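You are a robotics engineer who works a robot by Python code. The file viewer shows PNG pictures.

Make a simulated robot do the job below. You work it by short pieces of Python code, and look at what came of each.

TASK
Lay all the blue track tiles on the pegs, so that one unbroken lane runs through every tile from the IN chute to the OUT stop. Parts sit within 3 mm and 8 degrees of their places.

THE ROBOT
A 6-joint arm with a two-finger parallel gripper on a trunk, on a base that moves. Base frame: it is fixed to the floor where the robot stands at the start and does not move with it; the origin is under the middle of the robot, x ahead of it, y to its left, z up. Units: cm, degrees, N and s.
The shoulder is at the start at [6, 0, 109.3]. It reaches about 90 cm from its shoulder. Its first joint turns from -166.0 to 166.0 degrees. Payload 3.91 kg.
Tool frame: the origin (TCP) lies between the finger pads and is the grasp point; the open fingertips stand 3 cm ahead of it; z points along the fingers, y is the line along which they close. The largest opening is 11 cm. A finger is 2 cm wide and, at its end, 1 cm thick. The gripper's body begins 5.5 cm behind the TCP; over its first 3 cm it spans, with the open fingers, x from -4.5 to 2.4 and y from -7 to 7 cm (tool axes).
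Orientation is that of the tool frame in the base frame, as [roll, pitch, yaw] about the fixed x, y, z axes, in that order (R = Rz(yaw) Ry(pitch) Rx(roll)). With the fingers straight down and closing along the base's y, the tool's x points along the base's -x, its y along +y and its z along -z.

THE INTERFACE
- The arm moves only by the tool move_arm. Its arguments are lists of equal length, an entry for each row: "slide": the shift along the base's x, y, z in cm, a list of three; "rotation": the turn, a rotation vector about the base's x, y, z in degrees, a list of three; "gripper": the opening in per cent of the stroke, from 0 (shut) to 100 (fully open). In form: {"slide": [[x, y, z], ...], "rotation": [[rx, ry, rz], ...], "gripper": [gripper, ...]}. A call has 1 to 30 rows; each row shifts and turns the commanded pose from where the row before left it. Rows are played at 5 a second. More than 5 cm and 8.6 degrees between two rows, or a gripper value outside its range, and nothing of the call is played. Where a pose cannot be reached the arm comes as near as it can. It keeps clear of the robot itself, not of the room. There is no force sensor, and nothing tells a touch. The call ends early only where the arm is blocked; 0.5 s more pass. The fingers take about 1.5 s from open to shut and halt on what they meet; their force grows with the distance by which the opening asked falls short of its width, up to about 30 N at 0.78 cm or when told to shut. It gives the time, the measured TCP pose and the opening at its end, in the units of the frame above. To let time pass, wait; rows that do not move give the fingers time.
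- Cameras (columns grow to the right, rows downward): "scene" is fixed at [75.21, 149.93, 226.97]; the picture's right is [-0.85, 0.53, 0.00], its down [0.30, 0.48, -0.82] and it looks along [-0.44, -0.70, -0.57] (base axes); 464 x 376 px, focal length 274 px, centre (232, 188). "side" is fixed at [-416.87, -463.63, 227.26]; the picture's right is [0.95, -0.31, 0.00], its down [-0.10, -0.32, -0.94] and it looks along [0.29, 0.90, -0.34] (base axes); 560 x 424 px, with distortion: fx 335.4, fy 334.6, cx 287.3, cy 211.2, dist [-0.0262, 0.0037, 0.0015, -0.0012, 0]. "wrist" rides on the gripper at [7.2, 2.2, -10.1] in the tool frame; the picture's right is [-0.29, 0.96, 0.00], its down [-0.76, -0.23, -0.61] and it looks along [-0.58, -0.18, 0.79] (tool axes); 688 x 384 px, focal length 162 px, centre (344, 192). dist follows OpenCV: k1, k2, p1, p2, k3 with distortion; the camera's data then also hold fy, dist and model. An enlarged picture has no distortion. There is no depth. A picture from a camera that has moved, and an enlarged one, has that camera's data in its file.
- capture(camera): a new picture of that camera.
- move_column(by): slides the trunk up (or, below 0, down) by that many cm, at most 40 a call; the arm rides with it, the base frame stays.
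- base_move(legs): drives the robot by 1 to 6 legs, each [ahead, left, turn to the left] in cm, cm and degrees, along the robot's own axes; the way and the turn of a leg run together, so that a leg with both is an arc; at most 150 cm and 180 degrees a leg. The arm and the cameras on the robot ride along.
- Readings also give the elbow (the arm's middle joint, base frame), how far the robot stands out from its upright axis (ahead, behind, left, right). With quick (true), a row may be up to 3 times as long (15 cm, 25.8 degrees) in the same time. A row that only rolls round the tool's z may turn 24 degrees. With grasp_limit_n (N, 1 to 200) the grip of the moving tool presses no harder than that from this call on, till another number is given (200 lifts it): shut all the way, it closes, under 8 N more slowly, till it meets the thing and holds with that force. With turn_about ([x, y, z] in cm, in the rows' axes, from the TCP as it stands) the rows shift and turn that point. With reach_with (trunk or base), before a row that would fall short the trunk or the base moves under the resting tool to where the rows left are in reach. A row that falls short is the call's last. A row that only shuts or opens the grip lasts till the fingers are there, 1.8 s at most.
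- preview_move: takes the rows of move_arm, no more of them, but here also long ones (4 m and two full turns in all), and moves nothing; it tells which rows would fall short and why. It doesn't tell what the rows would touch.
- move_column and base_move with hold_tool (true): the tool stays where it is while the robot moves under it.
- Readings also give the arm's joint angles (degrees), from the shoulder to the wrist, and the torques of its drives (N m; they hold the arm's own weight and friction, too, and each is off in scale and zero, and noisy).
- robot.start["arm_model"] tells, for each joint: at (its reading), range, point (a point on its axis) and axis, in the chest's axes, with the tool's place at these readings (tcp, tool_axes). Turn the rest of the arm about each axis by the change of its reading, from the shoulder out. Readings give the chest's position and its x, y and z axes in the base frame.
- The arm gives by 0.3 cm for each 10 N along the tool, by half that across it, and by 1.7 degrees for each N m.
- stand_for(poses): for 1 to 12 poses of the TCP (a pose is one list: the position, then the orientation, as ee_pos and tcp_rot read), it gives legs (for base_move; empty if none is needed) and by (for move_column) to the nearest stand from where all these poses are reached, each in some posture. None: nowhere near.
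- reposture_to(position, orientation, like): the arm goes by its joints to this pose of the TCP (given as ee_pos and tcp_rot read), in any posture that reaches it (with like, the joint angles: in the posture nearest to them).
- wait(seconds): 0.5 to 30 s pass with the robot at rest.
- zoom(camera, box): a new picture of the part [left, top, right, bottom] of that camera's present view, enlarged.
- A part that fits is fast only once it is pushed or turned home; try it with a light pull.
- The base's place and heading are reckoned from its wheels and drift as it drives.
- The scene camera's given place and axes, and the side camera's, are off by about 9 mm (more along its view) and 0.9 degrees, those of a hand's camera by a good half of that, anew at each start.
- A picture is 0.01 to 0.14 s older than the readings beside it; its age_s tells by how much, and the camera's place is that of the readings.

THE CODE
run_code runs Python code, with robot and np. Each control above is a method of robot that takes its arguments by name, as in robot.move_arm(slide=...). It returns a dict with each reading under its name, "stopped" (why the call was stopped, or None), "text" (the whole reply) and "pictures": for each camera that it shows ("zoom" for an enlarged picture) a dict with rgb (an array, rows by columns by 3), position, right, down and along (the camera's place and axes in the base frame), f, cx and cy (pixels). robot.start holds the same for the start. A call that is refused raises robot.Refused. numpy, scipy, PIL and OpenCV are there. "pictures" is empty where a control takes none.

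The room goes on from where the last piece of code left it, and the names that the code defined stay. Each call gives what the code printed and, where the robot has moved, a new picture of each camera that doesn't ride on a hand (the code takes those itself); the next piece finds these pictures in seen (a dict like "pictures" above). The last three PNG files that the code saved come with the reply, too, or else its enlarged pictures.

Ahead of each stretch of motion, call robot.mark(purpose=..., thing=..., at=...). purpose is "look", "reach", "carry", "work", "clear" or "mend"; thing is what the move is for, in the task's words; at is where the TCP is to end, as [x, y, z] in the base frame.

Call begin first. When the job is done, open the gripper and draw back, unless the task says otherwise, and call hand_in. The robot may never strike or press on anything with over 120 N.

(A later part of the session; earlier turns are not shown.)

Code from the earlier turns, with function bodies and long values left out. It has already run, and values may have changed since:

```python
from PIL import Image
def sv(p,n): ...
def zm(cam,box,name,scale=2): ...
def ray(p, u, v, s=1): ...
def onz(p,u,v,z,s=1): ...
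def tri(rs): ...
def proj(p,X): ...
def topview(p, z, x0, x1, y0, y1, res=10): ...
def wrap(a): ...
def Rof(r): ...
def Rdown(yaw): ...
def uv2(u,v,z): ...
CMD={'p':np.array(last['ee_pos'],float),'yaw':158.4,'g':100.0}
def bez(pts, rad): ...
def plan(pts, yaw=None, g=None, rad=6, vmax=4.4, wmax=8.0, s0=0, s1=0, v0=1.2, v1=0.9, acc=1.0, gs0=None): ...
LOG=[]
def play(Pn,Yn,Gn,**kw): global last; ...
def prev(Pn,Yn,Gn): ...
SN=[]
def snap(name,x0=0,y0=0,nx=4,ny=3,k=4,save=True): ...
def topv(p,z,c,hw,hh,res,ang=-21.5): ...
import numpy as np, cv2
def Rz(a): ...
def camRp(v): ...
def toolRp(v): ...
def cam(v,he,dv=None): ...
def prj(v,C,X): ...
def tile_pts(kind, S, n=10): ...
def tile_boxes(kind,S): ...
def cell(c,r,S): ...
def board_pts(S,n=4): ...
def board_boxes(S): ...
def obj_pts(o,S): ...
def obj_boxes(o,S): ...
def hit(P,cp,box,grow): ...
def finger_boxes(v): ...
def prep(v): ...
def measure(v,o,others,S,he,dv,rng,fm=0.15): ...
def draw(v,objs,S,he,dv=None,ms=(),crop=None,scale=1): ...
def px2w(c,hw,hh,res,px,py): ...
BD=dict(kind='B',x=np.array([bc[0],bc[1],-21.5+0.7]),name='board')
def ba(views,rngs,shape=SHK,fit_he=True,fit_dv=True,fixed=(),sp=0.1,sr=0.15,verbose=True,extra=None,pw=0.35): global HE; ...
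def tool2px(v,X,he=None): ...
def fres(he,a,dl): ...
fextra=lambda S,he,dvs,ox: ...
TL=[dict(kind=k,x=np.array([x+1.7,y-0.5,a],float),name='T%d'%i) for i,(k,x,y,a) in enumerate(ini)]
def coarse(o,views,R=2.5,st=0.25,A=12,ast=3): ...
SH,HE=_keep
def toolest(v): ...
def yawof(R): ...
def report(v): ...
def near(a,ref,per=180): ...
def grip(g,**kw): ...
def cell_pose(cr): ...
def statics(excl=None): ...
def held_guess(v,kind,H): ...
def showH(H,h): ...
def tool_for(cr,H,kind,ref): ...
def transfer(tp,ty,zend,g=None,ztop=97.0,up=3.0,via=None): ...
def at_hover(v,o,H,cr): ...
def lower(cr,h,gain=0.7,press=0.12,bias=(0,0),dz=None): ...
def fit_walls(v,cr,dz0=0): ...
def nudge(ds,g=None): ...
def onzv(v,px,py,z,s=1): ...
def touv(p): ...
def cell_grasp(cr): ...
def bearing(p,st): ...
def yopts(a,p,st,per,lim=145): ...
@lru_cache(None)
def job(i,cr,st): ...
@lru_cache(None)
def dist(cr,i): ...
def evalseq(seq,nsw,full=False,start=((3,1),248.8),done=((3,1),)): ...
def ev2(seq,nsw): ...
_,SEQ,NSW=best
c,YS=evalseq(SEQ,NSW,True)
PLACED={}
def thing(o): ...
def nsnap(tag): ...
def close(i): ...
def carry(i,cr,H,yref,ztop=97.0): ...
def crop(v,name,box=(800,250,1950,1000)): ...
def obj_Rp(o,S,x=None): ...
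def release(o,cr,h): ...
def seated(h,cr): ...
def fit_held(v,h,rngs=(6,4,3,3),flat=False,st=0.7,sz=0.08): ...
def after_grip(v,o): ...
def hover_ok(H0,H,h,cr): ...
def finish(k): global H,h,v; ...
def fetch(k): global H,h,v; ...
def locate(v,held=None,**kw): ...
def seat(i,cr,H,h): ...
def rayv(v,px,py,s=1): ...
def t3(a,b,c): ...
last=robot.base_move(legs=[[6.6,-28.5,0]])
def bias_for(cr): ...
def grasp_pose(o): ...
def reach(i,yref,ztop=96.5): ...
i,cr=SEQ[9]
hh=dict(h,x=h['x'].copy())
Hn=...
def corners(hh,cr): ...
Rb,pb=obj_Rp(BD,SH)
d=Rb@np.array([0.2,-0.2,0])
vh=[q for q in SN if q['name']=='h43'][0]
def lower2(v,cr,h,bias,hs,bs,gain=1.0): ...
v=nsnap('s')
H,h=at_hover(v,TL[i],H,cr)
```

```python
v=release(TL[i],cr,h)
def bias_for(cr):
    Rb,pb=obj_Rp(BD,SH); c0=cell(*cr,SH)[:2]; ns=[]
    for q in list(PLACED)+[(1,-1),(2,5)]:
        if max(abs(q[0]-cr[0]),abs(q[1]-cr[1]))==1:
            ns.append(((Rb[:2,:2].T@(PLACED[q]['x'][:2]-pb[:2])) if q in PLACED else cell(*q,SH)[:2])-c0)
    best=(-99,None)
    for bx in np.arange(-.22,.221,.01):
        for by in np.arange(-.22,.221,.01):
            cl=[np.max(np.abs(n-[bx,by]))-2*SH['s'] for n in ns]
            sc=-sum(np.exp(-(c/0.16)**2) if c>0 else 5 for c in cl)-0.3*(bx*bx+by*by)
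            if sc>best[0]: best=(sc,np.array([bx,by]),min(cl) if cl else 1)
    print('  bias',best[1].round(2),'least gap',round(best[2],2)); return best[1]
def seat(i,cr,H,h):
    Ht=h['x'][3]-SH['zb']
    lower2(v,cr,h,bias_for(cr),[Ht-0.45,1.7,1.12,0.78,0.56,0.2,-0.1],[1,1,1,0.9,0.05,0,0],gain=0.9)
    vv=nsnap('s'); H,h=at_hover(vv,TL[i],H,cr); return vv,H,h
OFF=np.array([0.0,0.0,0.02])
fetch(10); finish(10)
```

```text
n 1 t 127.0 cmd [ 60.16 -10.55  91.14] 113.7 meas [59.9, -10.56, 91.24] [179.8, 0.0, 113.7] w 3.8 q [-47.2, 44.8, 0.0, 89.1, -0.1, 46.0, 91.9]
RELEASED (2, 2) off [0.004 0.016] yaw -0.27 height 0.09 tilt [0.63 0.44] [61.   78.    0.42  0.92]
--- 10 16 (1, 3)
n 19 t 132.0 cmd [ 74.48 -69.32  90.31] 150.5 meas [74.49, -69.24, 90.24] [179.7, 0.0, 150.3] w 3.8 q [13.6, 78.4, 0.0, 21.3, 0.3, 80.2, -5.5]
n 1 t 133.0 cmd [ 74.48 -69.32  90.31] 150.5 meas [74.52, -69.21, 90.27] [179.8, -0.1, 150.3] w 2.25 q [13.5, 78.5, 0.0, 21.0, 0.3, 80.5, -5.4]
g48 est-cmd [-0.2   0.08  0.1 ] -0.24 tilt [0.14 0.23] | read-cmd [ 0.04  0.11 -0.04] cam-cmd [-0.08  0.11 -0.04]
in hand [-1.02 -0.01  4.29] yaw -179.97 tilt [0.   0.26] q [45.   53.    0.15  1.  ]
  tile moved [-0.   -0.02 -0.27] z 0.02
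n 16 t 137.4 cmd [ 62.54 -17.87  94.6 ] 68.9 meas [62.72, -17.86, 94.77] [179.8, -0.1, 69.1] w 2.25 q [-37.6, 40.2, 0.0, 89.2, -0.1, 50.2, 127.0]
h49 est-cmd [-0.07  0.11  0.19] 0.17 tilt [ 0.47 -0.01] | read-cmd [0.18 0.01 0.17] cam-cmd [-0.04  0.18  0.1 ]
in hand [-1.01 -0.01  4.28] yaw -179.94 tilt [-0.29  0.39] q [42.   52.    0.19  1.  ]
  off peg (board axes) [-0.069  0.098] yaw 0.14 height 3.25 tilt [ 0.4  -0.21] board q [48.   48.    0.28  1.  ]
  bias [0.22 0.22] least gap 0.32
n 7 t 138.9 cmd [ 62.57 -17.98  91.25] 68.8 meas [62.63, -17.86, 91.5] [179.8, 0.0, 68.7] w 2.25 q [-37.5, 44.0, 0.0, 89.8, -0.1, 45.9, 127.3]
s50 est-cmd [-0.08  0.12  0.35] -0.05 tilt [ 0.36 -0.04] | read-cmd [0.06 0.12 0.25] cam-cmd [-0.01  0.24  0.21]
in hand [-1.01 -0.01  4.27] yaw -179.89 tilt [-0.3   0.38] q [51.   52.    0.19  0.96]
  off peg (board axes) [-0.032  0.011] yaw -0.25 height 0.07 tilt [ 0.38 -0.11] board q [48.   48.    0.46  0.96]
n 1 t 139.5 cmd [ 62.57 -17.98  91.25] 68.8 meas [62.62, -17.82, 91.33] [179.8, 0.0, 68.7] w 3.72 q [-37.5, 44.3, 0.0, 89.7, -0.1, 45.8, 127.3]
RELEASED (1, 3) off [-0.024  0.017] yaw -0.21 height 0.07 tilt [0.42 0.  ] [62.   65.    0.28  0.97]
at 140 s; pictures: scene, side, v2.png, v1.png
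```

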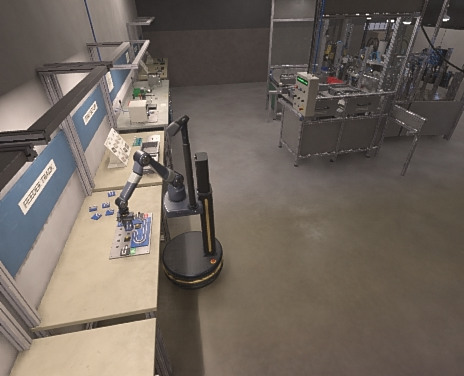

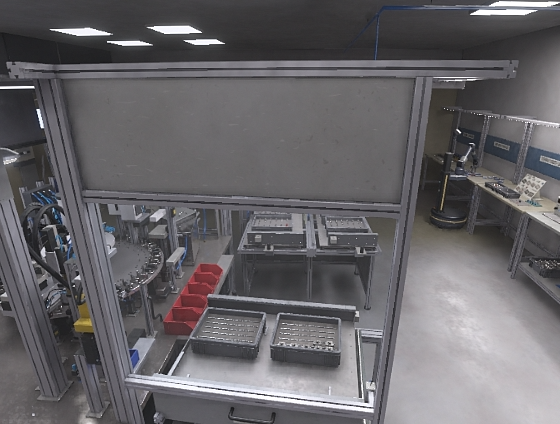

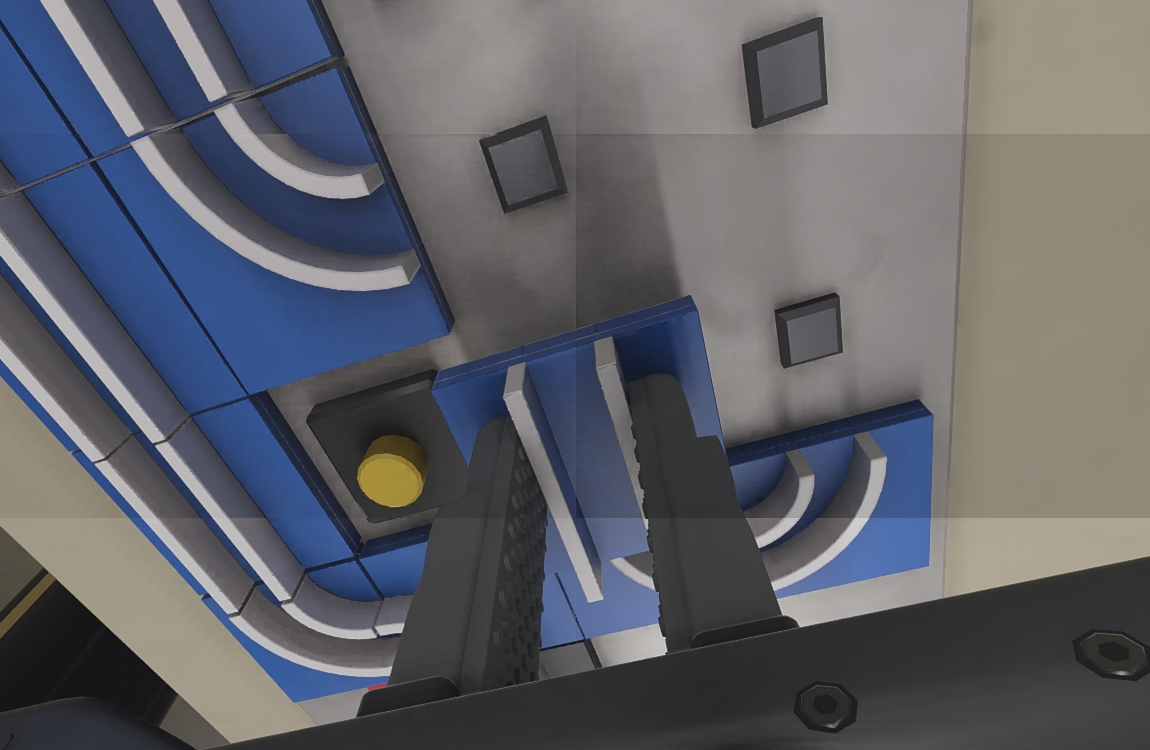

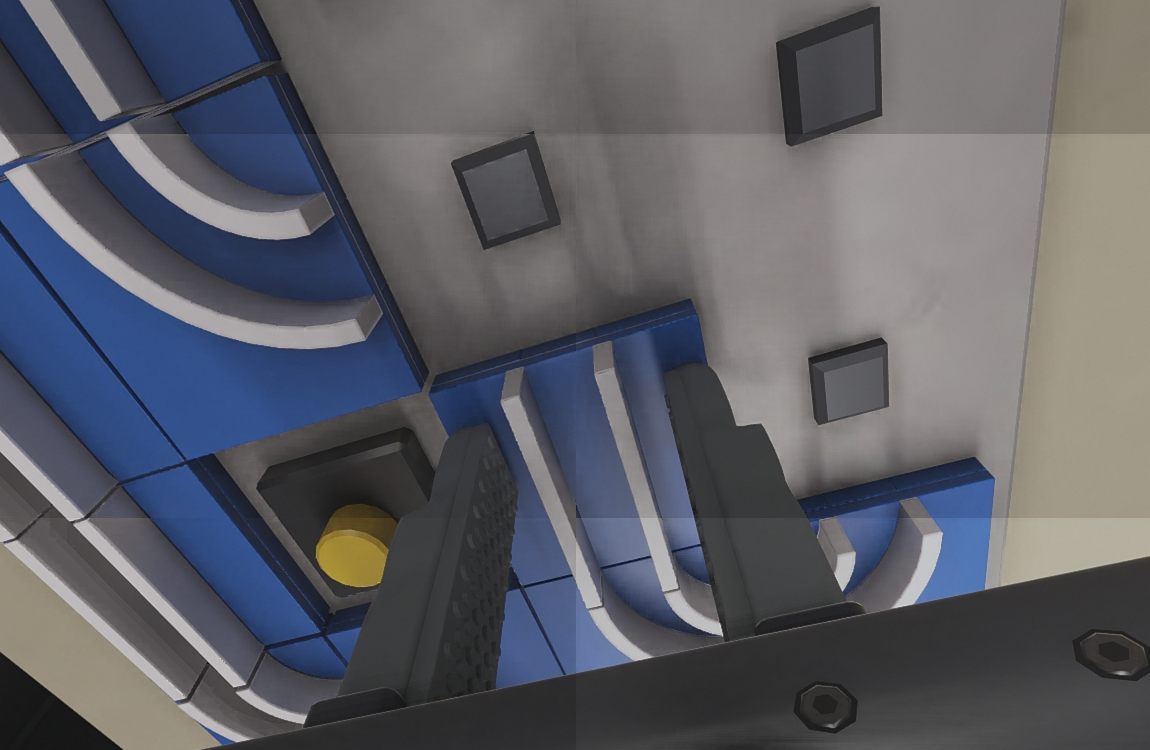

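```python
OFF=np.array([-0.05,0.05,0.06]); fetch(11); finish(11); crop(v,'v0.png'); fetch(12); finish(12)
```

```text
--- 11 17 (0, 3)
n 17 t 144.1 cmd [ 64.2  -72.38  90.23] 84.0 meas [64.23, -72.22, 90.18] [179.6, -0.1, 83.8] w 3.72 q [21.2, 65.7, 0.0, 47.9, 0.3, 66.2, 53.4]
n 1 t 145.1 cmd [ 64.2  -72.38  90.23] 84.0 meas [64.23, -72.19, 90.22] [179.7, -0.1, 84.2] w 2.21 q [21.2, 65.7, 0.0, 47.8, 0.3, 66.3, 53.0]
no references
g52 est-cmd [0.12 0.22 0.01] 0.03 tilt [ 0.31 -0.06] | read-cmd [ 0.03  0.19 -0.01] cam-cmd [0.12 0.22 0.01]
in hand [-0.11 -0.    4.15] yaw -179.97 tilt [-0.03  0.31] q [57.   57.    0.22  0.98]
  tile moved [ 0.18  0.05 -0.  ] z -0.02
n 16 t 149.4 cmd [ 67.86 -20.93  94.46] 68.9 meas [67.78, -20.98, 94.38] [179.7, -0.1, 69.0] w 2.21 q [-32.5, 45.7, 0.0, 79.7, -0.1, 54.2, 122.0]
h53 est-cmd [-0.14  0.1  -0.09] 0.19 tilt [ 0.38 -0.06] | read-cmd [-0.08 -0.05 -0.08] cam-cmd [-0.13  0.16 -0.28]
in hand [-0.12 -0.01  4.16] yaw -179.89 tilt [-0.15  0.49] q [43.   56.    0.16  1.  ]
  off peg (board axes) [-0.086  0.013] yaw 0.12 height 2.95 tilt [0.25 0.02] board q [33.   33.    0.74  0.91]
  bias [0.22 0.21] least gap 0.33
n 7 t 151.1 cmd [ 67.93 -20.97  91.41] 68.8 meas [68.06, -20.98, 91.43] [179.9, 0.0, 68.7] w 2.21 q [-32.5, 49.0, 0.0, 79.7, 0.0, 51.1, 122.4]
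s54 est-cmd [-0.09  0.11  0.1 ] -0.18 tilt [ 0.11 -0.05] | read-cmd [ 0.13 -0.01  0.02] cam-cmd [-0.08  0.1  -0.02]
in hand [-0.12 -0.01  4.17] yaw -179.93 tilt [-0.02  0.37] q [51.   57.    0.15  0.98]
  off peg (board axes) [0.018 0.023] yaw -0.32 height 0.09 tilt [0.11 0.23] board q [32.   32.    0.83  0.72]
n 1 t 151.6 cmd [ 67.93 -20.97  91.41] 68.8 meas [68.0, -20.76, 91.55] [179.9, 0.0, 68.7] w 3.75 q [-32.5, 49.1, 0.0, 79.5, -0.1, 51.2, 122.4]
RELEASED (0, 3) off [0.025 0.03 ] yaw -0.27 height 0.08 tilt [0.15 0.14] [64.   68.    0.2   0.97]
--- 12 10 (1, 2)
n 11 t 154.8 cmd [ 69.46 -47.31  90.23] 114.7 meas [69.4, -47.09, 90.27] [179.8, -0.1, 114.5] w 3.75 q [-3.2, 54.0, 0.0, 72.1, 0.3, 53.6, 47.0]
n 1 t 155.9 cmd [ 69.46 -47.31  90.23] 114.7 meas [69.39, -47.14, 90.33] [179.9, -0.1, 114.4] w 2.59 q [-3.1, 54.0, 0.0, 71.9, 0.2, 54.0, 47.0]
g56 est-cmd [-0.19  0.2   0.18] -0.17 tilt [0.11 0.11] | read-cmd [-0.07  0.17  0.1 ] cam-cmd [-0.19  0.12  0.04]
in hand [-0.24  1.4   4.29] yaw -41.22 tilt [0.06 0.1 ] q [58.   60.    0.23  0.93]
  tile moved [-0.01 -0.06 -3.95] z 0.02
n 12 t 158.9 cmd [ 63.03 -13.71  94.6 ] 117.6 meas [62.95, -13.49, 94.77] [-179.9, 0.1, 117.5] w 2.58 q [-42.5, 42.3, 0.0, 85.2, 0.0, 52.5, 83.3]
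h57 est-cmd [-0.19  0.21  0.22] -0.04 tilt [ 0.05 -0.1 ] | read-cmd [-0.08  0.22  0.17] cam-cmd [-0.08  0.24  0.15]
in hand [-0.24  1.4   4.29] yaw -41.27 tilt [0.18 0.15] q [54.   56.    0.24  1.  ]
  off peg (board axes) [-0.178  0.093] yaw 0.01 height 3.28 tilt [-0.33 -0.  ] board q [48.   48.    0.14  1.  ]
  bias [0.22 0.22] least gap 0.31
n 7 t 160.6 cmd [ 63.15 -13.84  91.22] 117.6 meas [62.99, -13.69, 91.58] [-179.9, 0.0, 117.5] w 2.58 q [-42.3, 46.1, 0.0, 85.6, 0.0, 48.4, 83.1]
s58 est-cmd [-0.15  0.2   0.36] -0.0 tilt [ 0.02 -0.05] | read-cmd [-0.16  0.15  0.36] cam-cmd [-0.06  0.2   0.31]
in hand [-0.24  1.4   4.28] yaw -41.29 tilt [ 0.24 -0.02] q [49.   55.    0.24  0.94]
  off peg (board axes) [0.021 0.022] yaw 0.05 height 0.05 tilt [-0.25 -0.15] board q [45.   45.    0.14  0.91]
n 1 t 161.9 cmd [ 63.15 -13.84  91.22] 117.6 meas [63.15, -13.74, 91.27] [-180.0, 0.0, 117.7] w 3.77 q [-42.1, 46.3, 0.0, 85.8, 0.2, 47.8, 82.8]
RELEASED (1, 2) off [0.019 0.025] yaw 0.1 height 0.05 tilt [-0.21 -0.12] [64.   70.    0.23  0.95]
at 162 s; pictures: scene, side, v0.png, v2.png, v1.png
```

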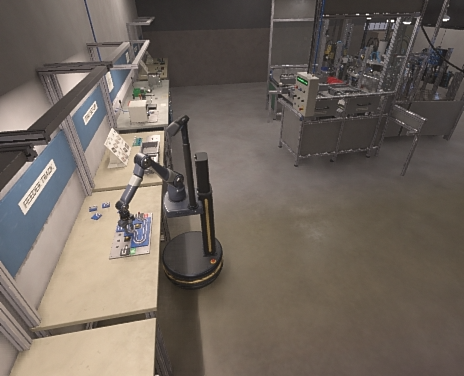

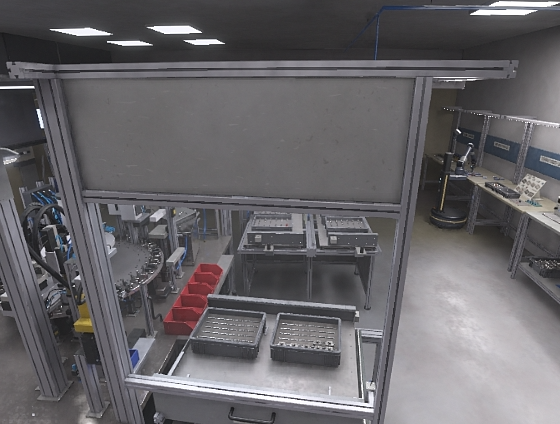

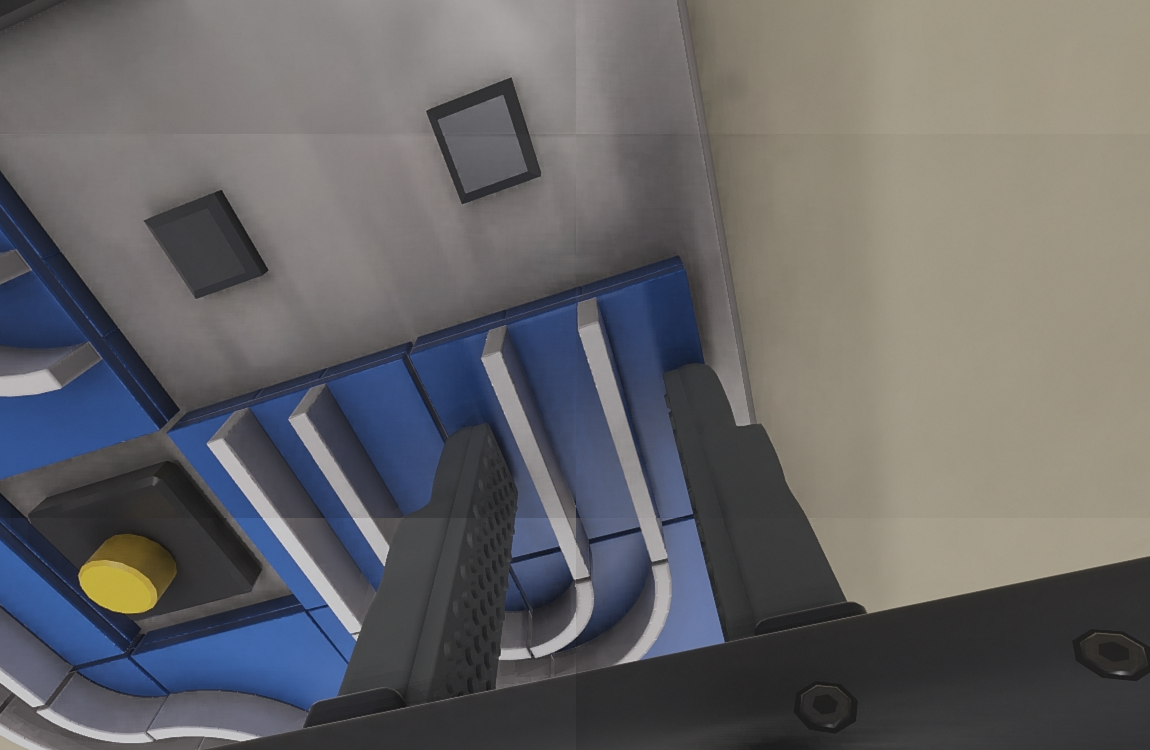

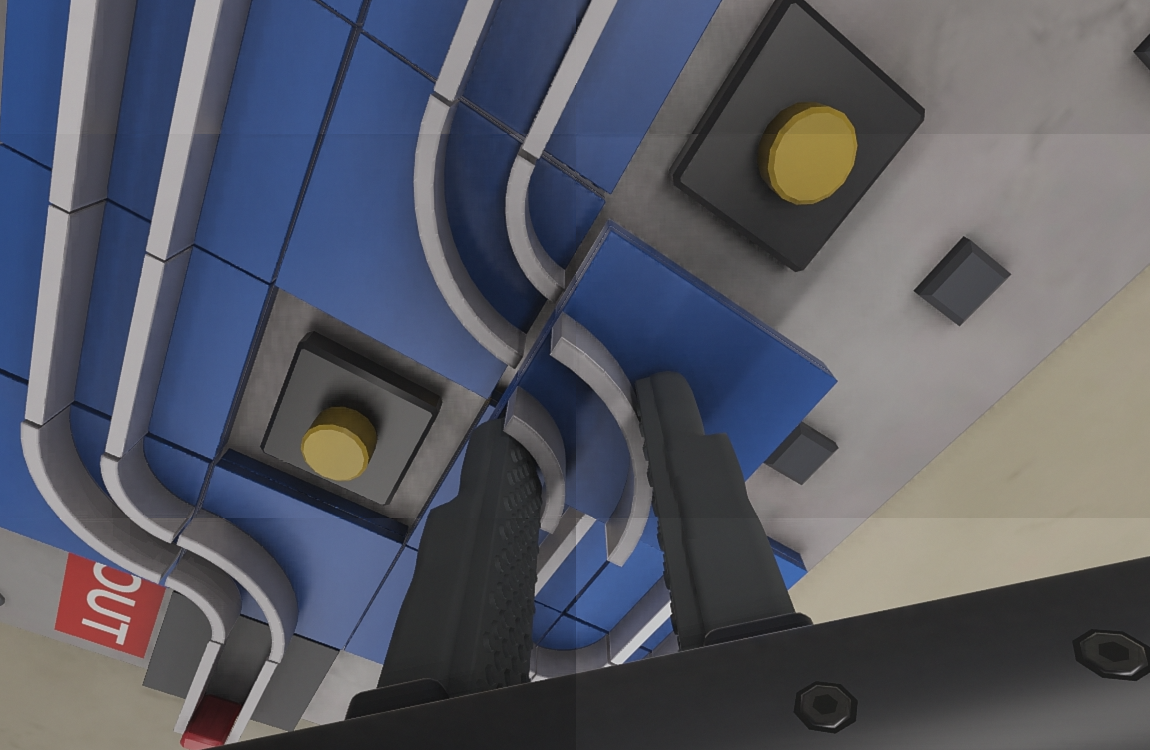

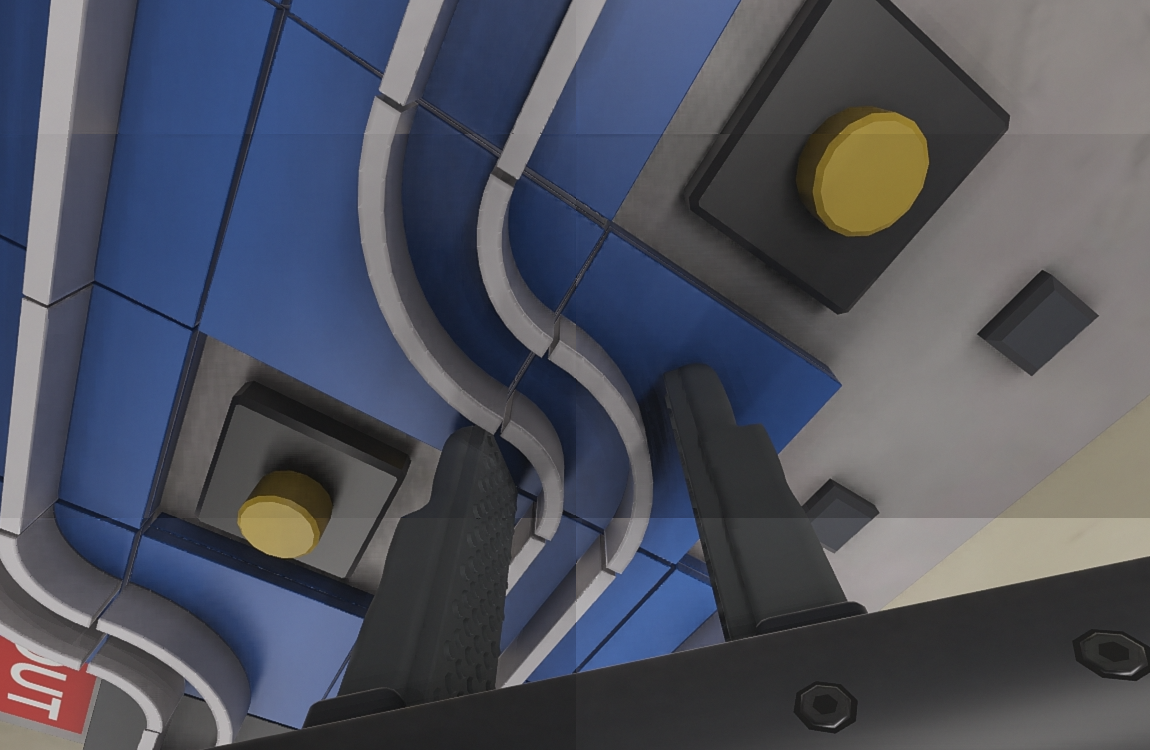

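```python
OFF=np.array([-0.1,0.12,0.08]); fetch(13); finish(13); crop(v,'v0.png'); fetch(14); finish(14)
```

```text
--- 13 15 (0, 2)
n 16 t 165.7 cmd [ 80.48 -59.22  90.25] 169.9 meas [80.71, -59.18, 90.21] [-179.9, 0.0, 169.7] w 3.77 q [3.5, 79.4, 0.0, 19.3, -0.1, 81.3, -14.7]
n 1 t 167.4 cmd [ 80.48 -59.22  90.25] 169.9 meas [80.48, -59.06, 90.19] [179.6, -0.1, 169.6] w 2.27 q [3.5, 79.2, 0.0, 19.6, 0.3, 81.2, -14.8]
g60 est-cmd [-0.08  0.1   0.06] -0.21 tilt [0.01 0.37] | read-cmd [ 0.    0.16 -0.06] cam-cmd [-0.03  0.12 -0.03]
in hand [-0.75 -0.01  4.19] yaw -179.94 tilt [0.07 0.36] q [48.   55.    0.13  1.  ]
  tile moved [-0.04  0.   -0.27] z 0.02
n 15 t 170.9 cmd [ 69.76 -16.2   94.5 ] -111.1 meas [70.03, -16.01, 94.31] [179.7, -0.2, -111.0] w 2.27 q [-37.3, 49.9, 0.0, 71.4, 0.0, 58.9, -53.3]
h61 est-cmd [ 0.12  0.31 -0.09] 0.19 tilt [-0.39 -0.18] | read-cmd [ 0.27  0.19 -0.19] cam-cmd [ 0.13  0.3  -0.18]
in hand [-0.74 -0.01  4.19] yaw 179.99 tilt [0.01 0.52] q [44.   54.    0.22  0.98]
  off peg (board axes) [0.111 0.226] yaw 0.27 height 2.96 tilt [-0.36 -0.1 ] board q [28.   28.    0.31  0.93]
  bias [0.22 0.22] least gap 0.31
n 7 t 173.3 cmd [ 69.59 -16.35  91.44] -111.3 meas [69.8, -16.03, 91.41] [179.7, 0.0, -110.9] w 2.27 q [-37.0, 52.3, 0.0, 72.8, 0.2, 55.0, -53.6]
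s62 est-cmd [0.07 0.26 0.11] 0.34 tilt [-0.23  0.01] | read-cmd [ 0.21  0.32 -0.03] cam-cmd [0.21 0.37 0.07]
in hand [-0.73 -0.01  4.17] yaw -179.96 tilt [0.02 0.48] q [43.   54.    0.29  0.98]
  off peg (board axes) [-0.013 -0.028] yaw 0.13 height 0.11 tilt [-0.14 -0.23] board q [28.   28.    0.31  0.93]
n 1 t 174.1 cmd [ 69.59 -16.35  91.44] -111.3 meas [69.69, -16.29, 91.42] [179.6, -0.1, -111.5] w 3.75 q [-36.9, 52.4, 0.0, 72.9, 0.3, 54.9, -53.3]
RELEASED (0, 2) off [-0.014 -0.037] yaw 0.14 height 0.1 tilt [-0.28 -0.27] [54.   65.    0.28  0.94]
--- 14 14 (1, 0)
n 14 t 177.9 cmd [ 70.73 -57.32  90.21] -146.0 meas [70.92, -57.24, 90.17] [179.8, -0.1, -146.0] w 3.75 q [5.9, 60.9, 0.0, 57.8, 0.1, 61.4, -61.5]
n 1 t 179.0 cmd [ 70.73 -57.32  90.21] -146.0 meas [70.92, -57.23, 90.26] [179.8, -0.2, -146.0] w 2.58 q [5.8, 61.1, 0.0, 57.5, 0.0, 61.6, -61.3]
g64 est-cmd [-0.05  0.13  0.07] 0.01 tilt [-0.29  0.16] | read-cmd [0.19 0.09 0.05] cam-cmd [0.14 0.13 0.04]
in hand [ 0.05 -1.41  4.17] yaw 135.26 tilt [0.12 0.31] q [56.   60.    0.17  0.98]
  tile moved [ 0.   -0.03 -0.24] z -0.0
n 18 t 183.1 cmd [70.07 -1.62 94.48] 114.1 meas [70.01, -1.42, 94.77] [179.8, 0.1, 114.2] w 2.58 q [-51.0, 57.1, 0.0, 56.7, -0.1, 65.9, 95.3]
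h65 est-cmd [-0.14  0.08  0.19] 0.1 tilt [0.25 0.11] | read-cmd [-0.06  0.2   0.29] cam-cmd [0.04 0.17 0.22]
in hand [ 0.04 -1.4   4.16] yaw 135.23 tilt [-0.08  0.14] q [58.   64.    0.21  0.95]
  off peg (board axes) [ 0.004 -0.03 ] yaw 0.13 height 3.24 tilt [ 0.13 -0.09] board q [14.   14.    0.75  1.  ]
  bias [ 0.22 -0.22] least gap 0.32
n 7 t 184.9 cmd [70.08 -1.6  91.13] 114.0 meas [70.11, -1.32, 91.35] [179.9, 0.1, 114.2] w 2.57 q [-51.0, 60.3, 0.0, 56.8, 0.0, 62.8, 95.3]
s66 est-cmd [-0.11  0.11  0.28] 0.22 tilt [0.15 0.12] | read-cmd [0.03 0.28 0.22] cam-cmd [-0.13  0.11  0.16]
in hand [ 0.04 -1.41  4.11] yaw 135.17 tilt [-0.14  0.22] q [46.   59.    0.16  0.96]
  off peg (board axes) [0.001 0.016] yaw 0.2 height 0.04 tilt [0.16 0.11] board q [8.   8.   0.66 0.5 ]
n 1 t 185.5 cmd [70.08 -1.6  91.13] 114.0 meas [70.18, -1.3, 91.18] [179.9, 0.0, 114.2] w 3.78 q [-51.0, 60.6, 0.0, 56.5, 0.0, 62.8, 95.3]
RELEASED (1, 0) off [0.006 0.019] yaw 0.13 height 0.04 tilt [0.23 0.08] [61.   77.    0.21  0.97]
at 186 s; pictures: scene, side, v0.png, v2.png, v1.png
```

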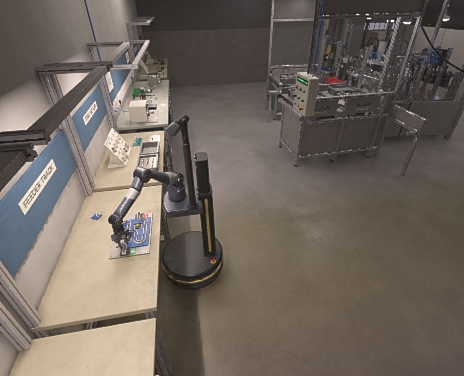

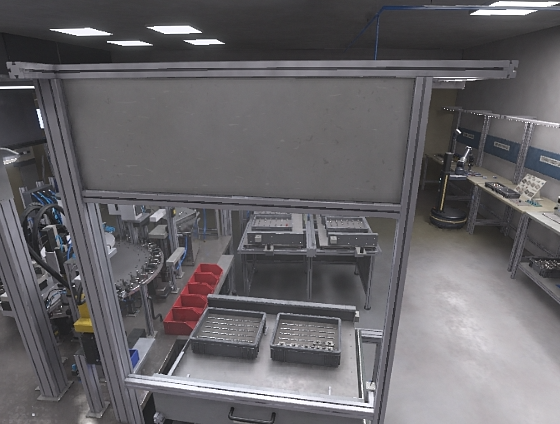

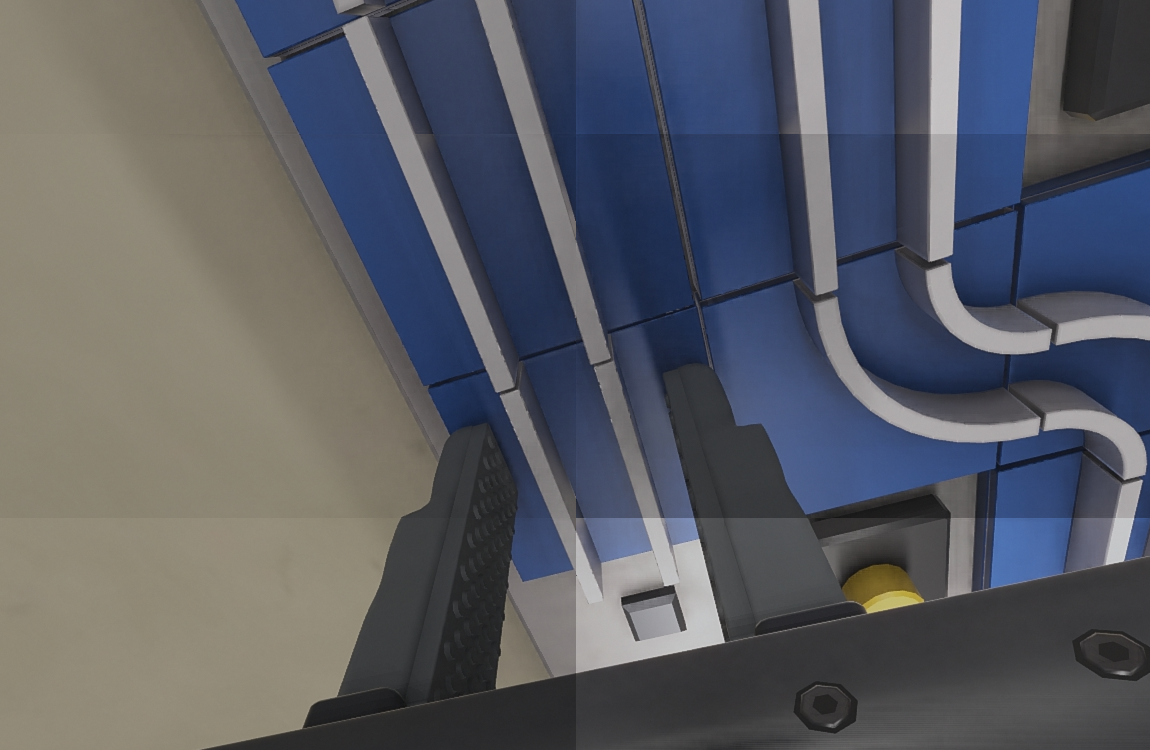

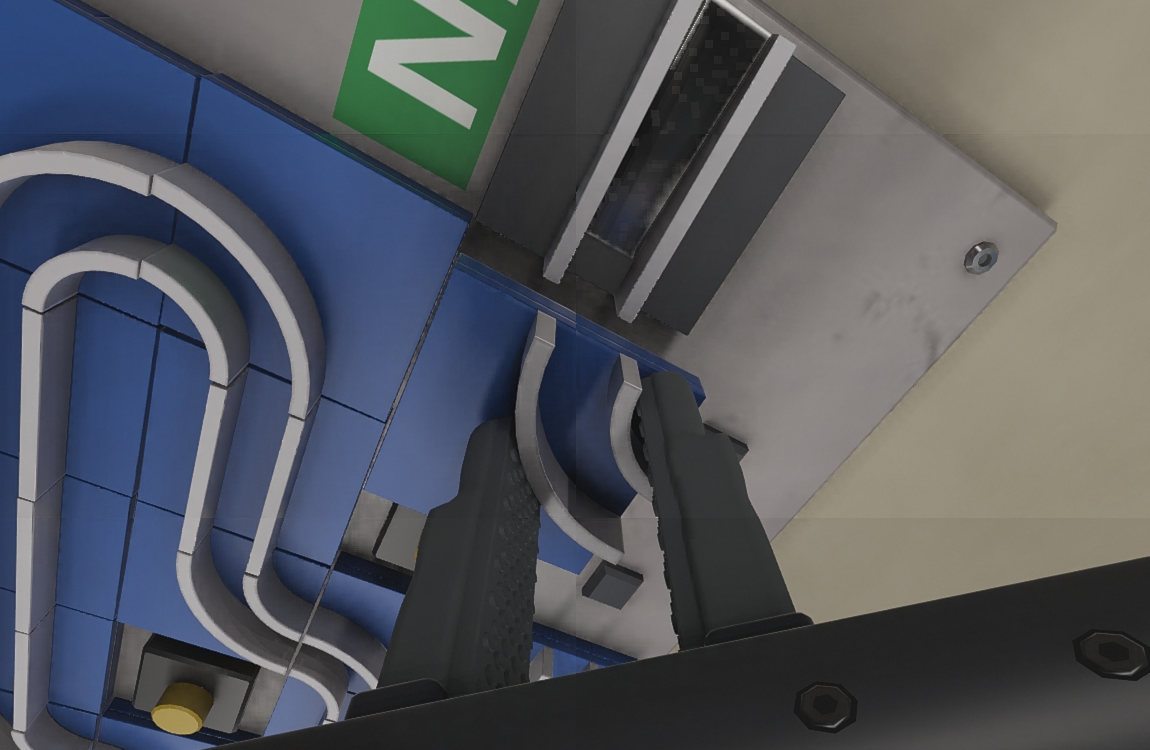

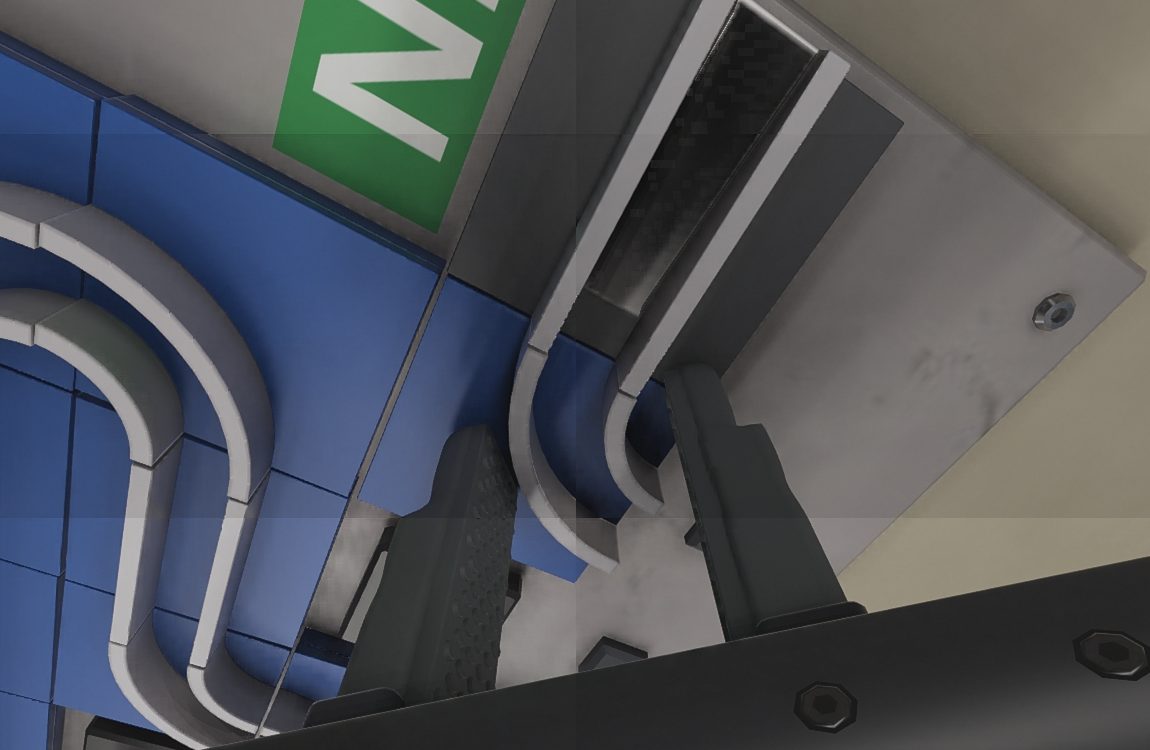

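```python
fetch(15); finish(15)
```

```text
--- 15 8 (0, 1)
n 15 t 189.0 cmd [ 61.65 -43.48  90.21] 137.3 meas [61.67, -43.43, 90.28] [180.0, -0.3, 137.4] w 3.79 q [-4.5, 45.0, 0.0, 91.1, 0.3, 44.0, 25.3]
n 1 t 190.2 cmd [ 61.65 -43.48  90.21] 137.3 meas [61.71, -43.43, 90.27] [-179.9, 0.1, 137.4] w 2.26 q [-4.6, 45.0, 0.0, 91.1, 0.0, 43.9, 25.7]
no references
g68 est-cmd [ 0.15  0.03 -0.02] 0.07 tilt [ 0.05 -0.11] | read-cmd [0.06 0.05 0.06] cam-cmd [ 0.15  0.03 -0.02]
in hand [0.09 0.01 4.13] yaw -179.95 tilt [-0.1  -0.04] q [50.   58.    0.27  1.  ]
  tile moved [ 0.2  -0.03  0.02] z -0.05
n 13 t 193.8 cmd [72.15 -9.99 94.44] 68.9 meas [72.48, -9.8, 94.51] [-179.9, 0.2, 68.8] w 2.23 q [-42.5, 55.4, 0.0, 60.4, -0.1, 64.3, 132.1]
h69 est-cmd [0.11 0.1  0.1 ] 0.05 tilt [-0.11 -0.13] | read-cmd [0.33 0.19 0.07] cam-cmd [ 0.11  0.09 -0.02]
in hand [0.08 0.   4.16] yaw -179.91 tilt [-0.25  0.23] q [46.   58.    0.15  1.  ]
  off peg (board axes) [0.184 0.042] yaw 0.01 height 3.12 tilt [0.19 0.23] board q [12.   12.    1.72  0.33]
  bias [0.22 0.21] least gap 0.32
n 7 t 195.4 cmd [71.98 -9.97 91.22] 68.9 meas [72.12, -9.71, 91.48] [-180.0, 0.1, 68.8] w 2.24 q [-42.7, 57.8, 0.0, 61.7, -0.1, 60.4, 132.3]
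s70 est-cmd [0.01 0.12 0.26] 0.07 tilt [-0.01 -0.17] | read-cmd [0.14 0.26 0.26] cam-cmd [-0.    0.17  0.14]
in hand [0.08 0.   4.17] yaw -179.94 tilt [-0.24  0.13] q [53.   57.    0.24  1.  ]
  off peg (board axes) [-0.07  -0.013] yaw 0.05 height 0.05 tilt [0.1  0.04] board q [12.   12.    2.1   0.25]
n 1 t 196.2 cmd [71.98 -9.97 91.22] 68.9 meas [72.07, -9.82, 91.29] [-179.9, 0.2, 68.8] w 3.74 q [-42.6, 57.9, 0.0, 62.0, -0.1, 60.2, 132.2]
RELEASED (0, 1) off [-0.062  0.002] yaw 0.16 height 0.06 tilt [ 0.13 -0.01] [64.   68.    0.23  0.98]
at 196 s; pictures: scene, side, v2.png, v1.png
```

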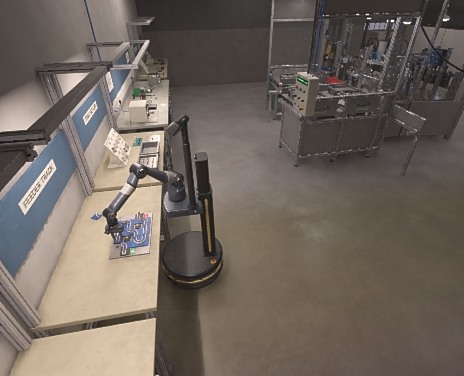

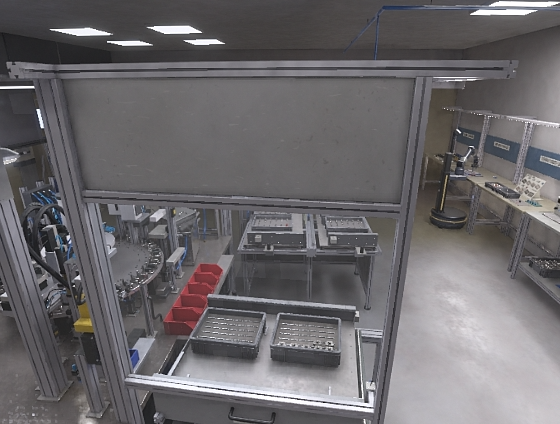

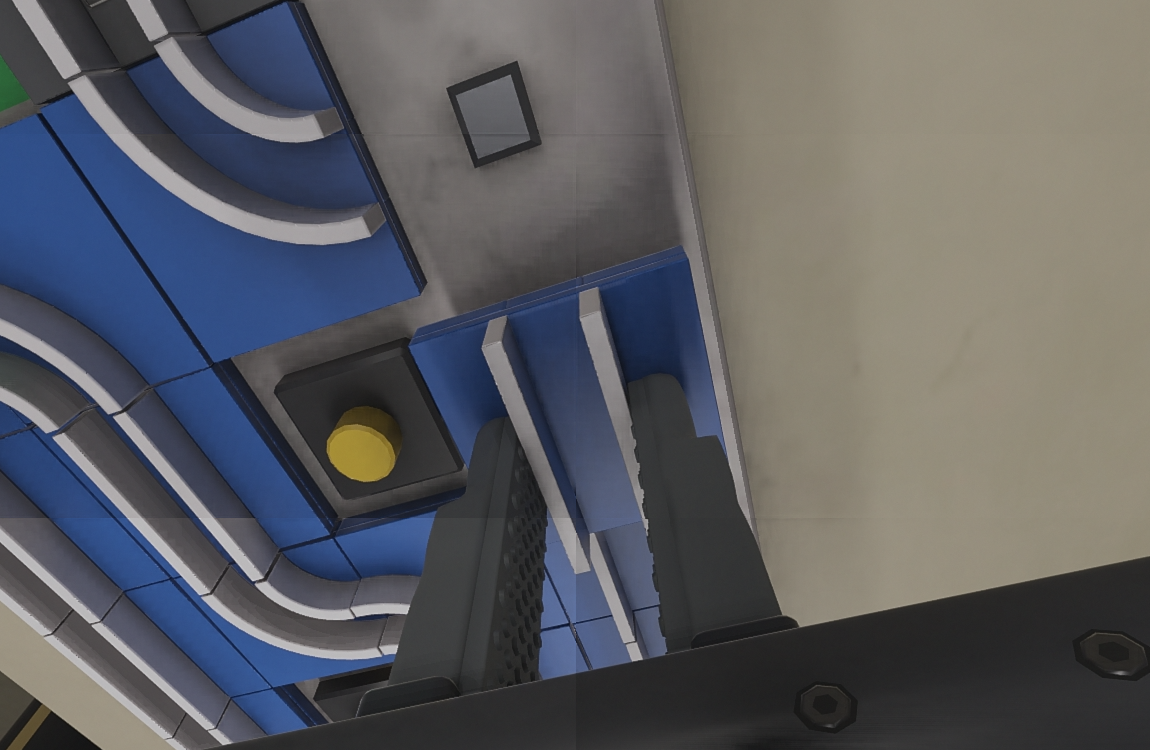

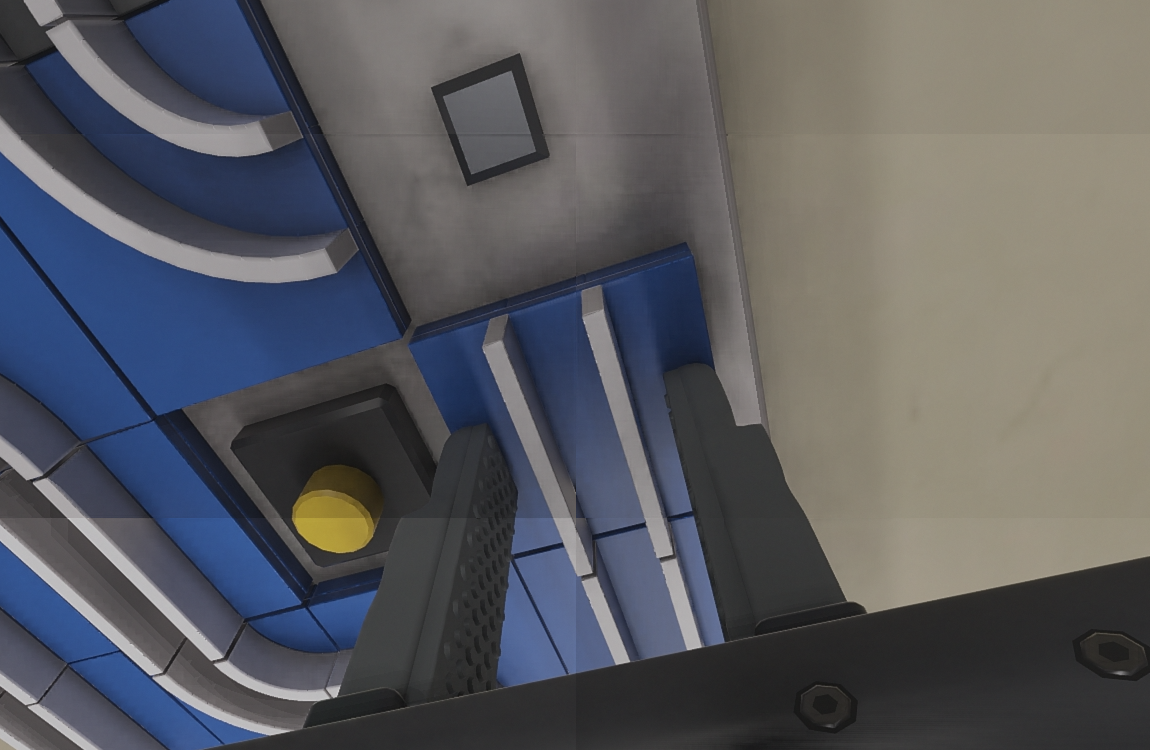

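```python
OFF=np.array([0.0,0.1,0.06]); fetch(16); finish(16)
```

```text
--- 16 13 (0, 0)
n 13 t 199.3 cmd [ 79.38 -47.02  90.23] 87.6 meas [79.54, -46.94, 90.29] [179.9, 0.2, 87.7] w 3.74 q [-6.3, 67.3, 0.0, 44.3, 0.0, 68.2, 77.1]
n 1 t 200.2 cmd [ 79.38 -47.02  90.23] 87.6 meas [79.51, -47.0, 90.37] [-180.0, 0.2, 87.7] w 2.57 q [-6.3, 67.5, 0.0, 43.9, -0.1, 68.5, 77.1]
no references
g72 est-cmd [ 0.02  0.09 -0.1 ] 0.13 tilt [-0.02 -0.16] | read-cmd [0.13 0.02 0.14] cam-cmd [ 0.02  0.09 -0.1 ]
in hand [0.02 1.42 4.12] yaw -43.82 tilt [-0.14  0.  ] q [56.   58.    0.5   0.73]
  tile moved [ 0.07 -0.   -1.05] z -0.09
Traceback (most recent call last):
  File "code58", line 1, in <module>
    OFF=np.array([0.0,0.1,0.06]); fetch(16); finish(16)
                                  ~~~~~^^^^
  File "code36", line 13, in fetch
    assert abs(last['width']-(2.25 if TL[i]['kind']=='S' else 2.58))<0.15 and v['held']['q'][3]>0.75,'grip'
           ^^^^^^^^^^^^^^^^^^^^^^^^^^^^^^^^^^^^^^^^^^^^^^^^^^^^^^^^^^^^^^^^^^^^^^^^^^^^^^^^^^^^^^^^^
AssertionError: grip
at 200 s; pictures: scene, side, v2.png
```

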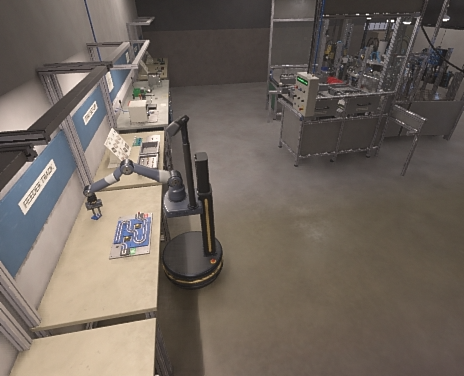

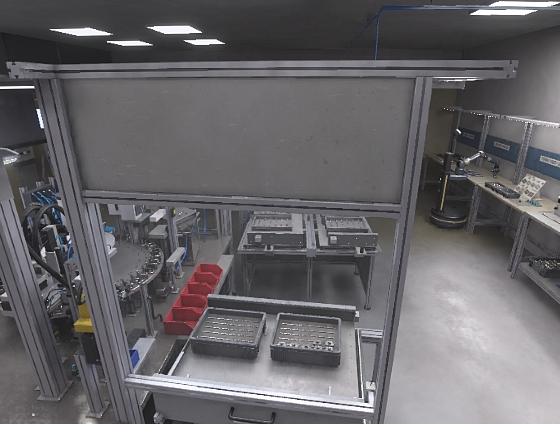

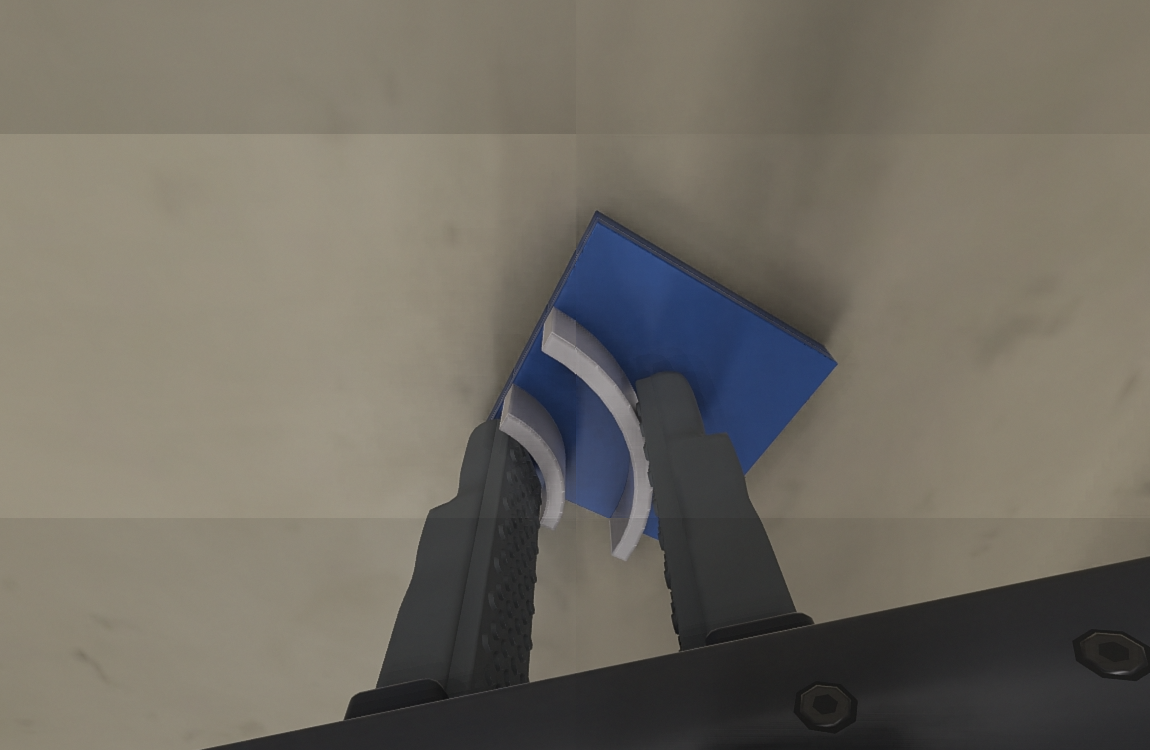

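```python
k=16; i,cr=SEQ[k]
for _ in range(2): H=fit_held(v,v['held'],(4,3),st=0.6,sz=0.4)
showH(H,v['held']); H0=H; assert v['held']['q'][3]>0.8
v,H,h=carry(i,cr,H,YS[k][1]); crop(v,'v2.png'); assert hover_ok(H0,H,h,cr),'hover'
finish(16)
```

```text
in hand [-0.02  1.41  4.26] yaw -44.19 tilt [-0.08  0.05] q [58.   58.    0.16  0.98]
n 14 t 203.4 cmd [72.97 -4.87 94.57] 114.7 meas [73.09, -4.5, 94.6] [180.0, 0.0, 114.5] w 2.57 q [-46.9, 59.3, 0.0, 52.4, 0.0, 68.3, 90.9]
h73 est-cmd [0.05 0.22 0.13] -0.14 tilt [-0.05  0.03] | read-cmd [0.12 0.37 0.03] cam-cmd [0.03 0.28 0.07]
in hand [-0.02  1.41  4.26] yaw -44.2 tilt [-0.04  0.14] q [56.   57.    0.27  0.98]
  off peg (board axes) [-0.004  0.127] yaw -0.13 height 3.18 tilt [0.01 0.2 ] board q [12.   12.    1.96  0.08]
  bias [0.22 0.22] least gap 0.34
n 7 t 205.1 cmd [72.93 -4.98 91.29] 114.8 meas [73.1, -4.71, 91.4] [179.9, -0.1, 114.5] w 2.59 q [-46.8, 61.7, 0.0, 53.6, 0.2, 64.5, 90.6]
s74 est-cmd [-0.    0.15  0.24] -0.23 tilt [0.07 0.2 ] | read-cmd [0.17 0.27 0.11] cam-cmd [0.11 0.17 0.2 ]
in hand [-0.02  1.41  4.24] yaw -44.26 tilt [0.08 0.14] q [49.   54.    0.22  0.88]
  off peg (board axes) [-0.009 -0.061] yaw -0.05 height 0.03 tilt [0.06 0.02] board q [12.   12.    1.96  0.08]
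n 1 t 205.8 cmd [72.93 -4.98 91.29] 114.8 meas [72.96, -4.85, 91.34] [180.0, -0.1, 114.5] w 3.78 q [-46.7, 61.8, 0.0, 53.8, 0.1, 64.3, 90.5]
RELEASED (0, 0) off [-0.01 -0.06] yaw -0.02 height 0.04 tilt [0.04 0.03] [65.   71.    0.17  0.94]
at 206 s; pictures: scene, side, v2.png, v1.png
```

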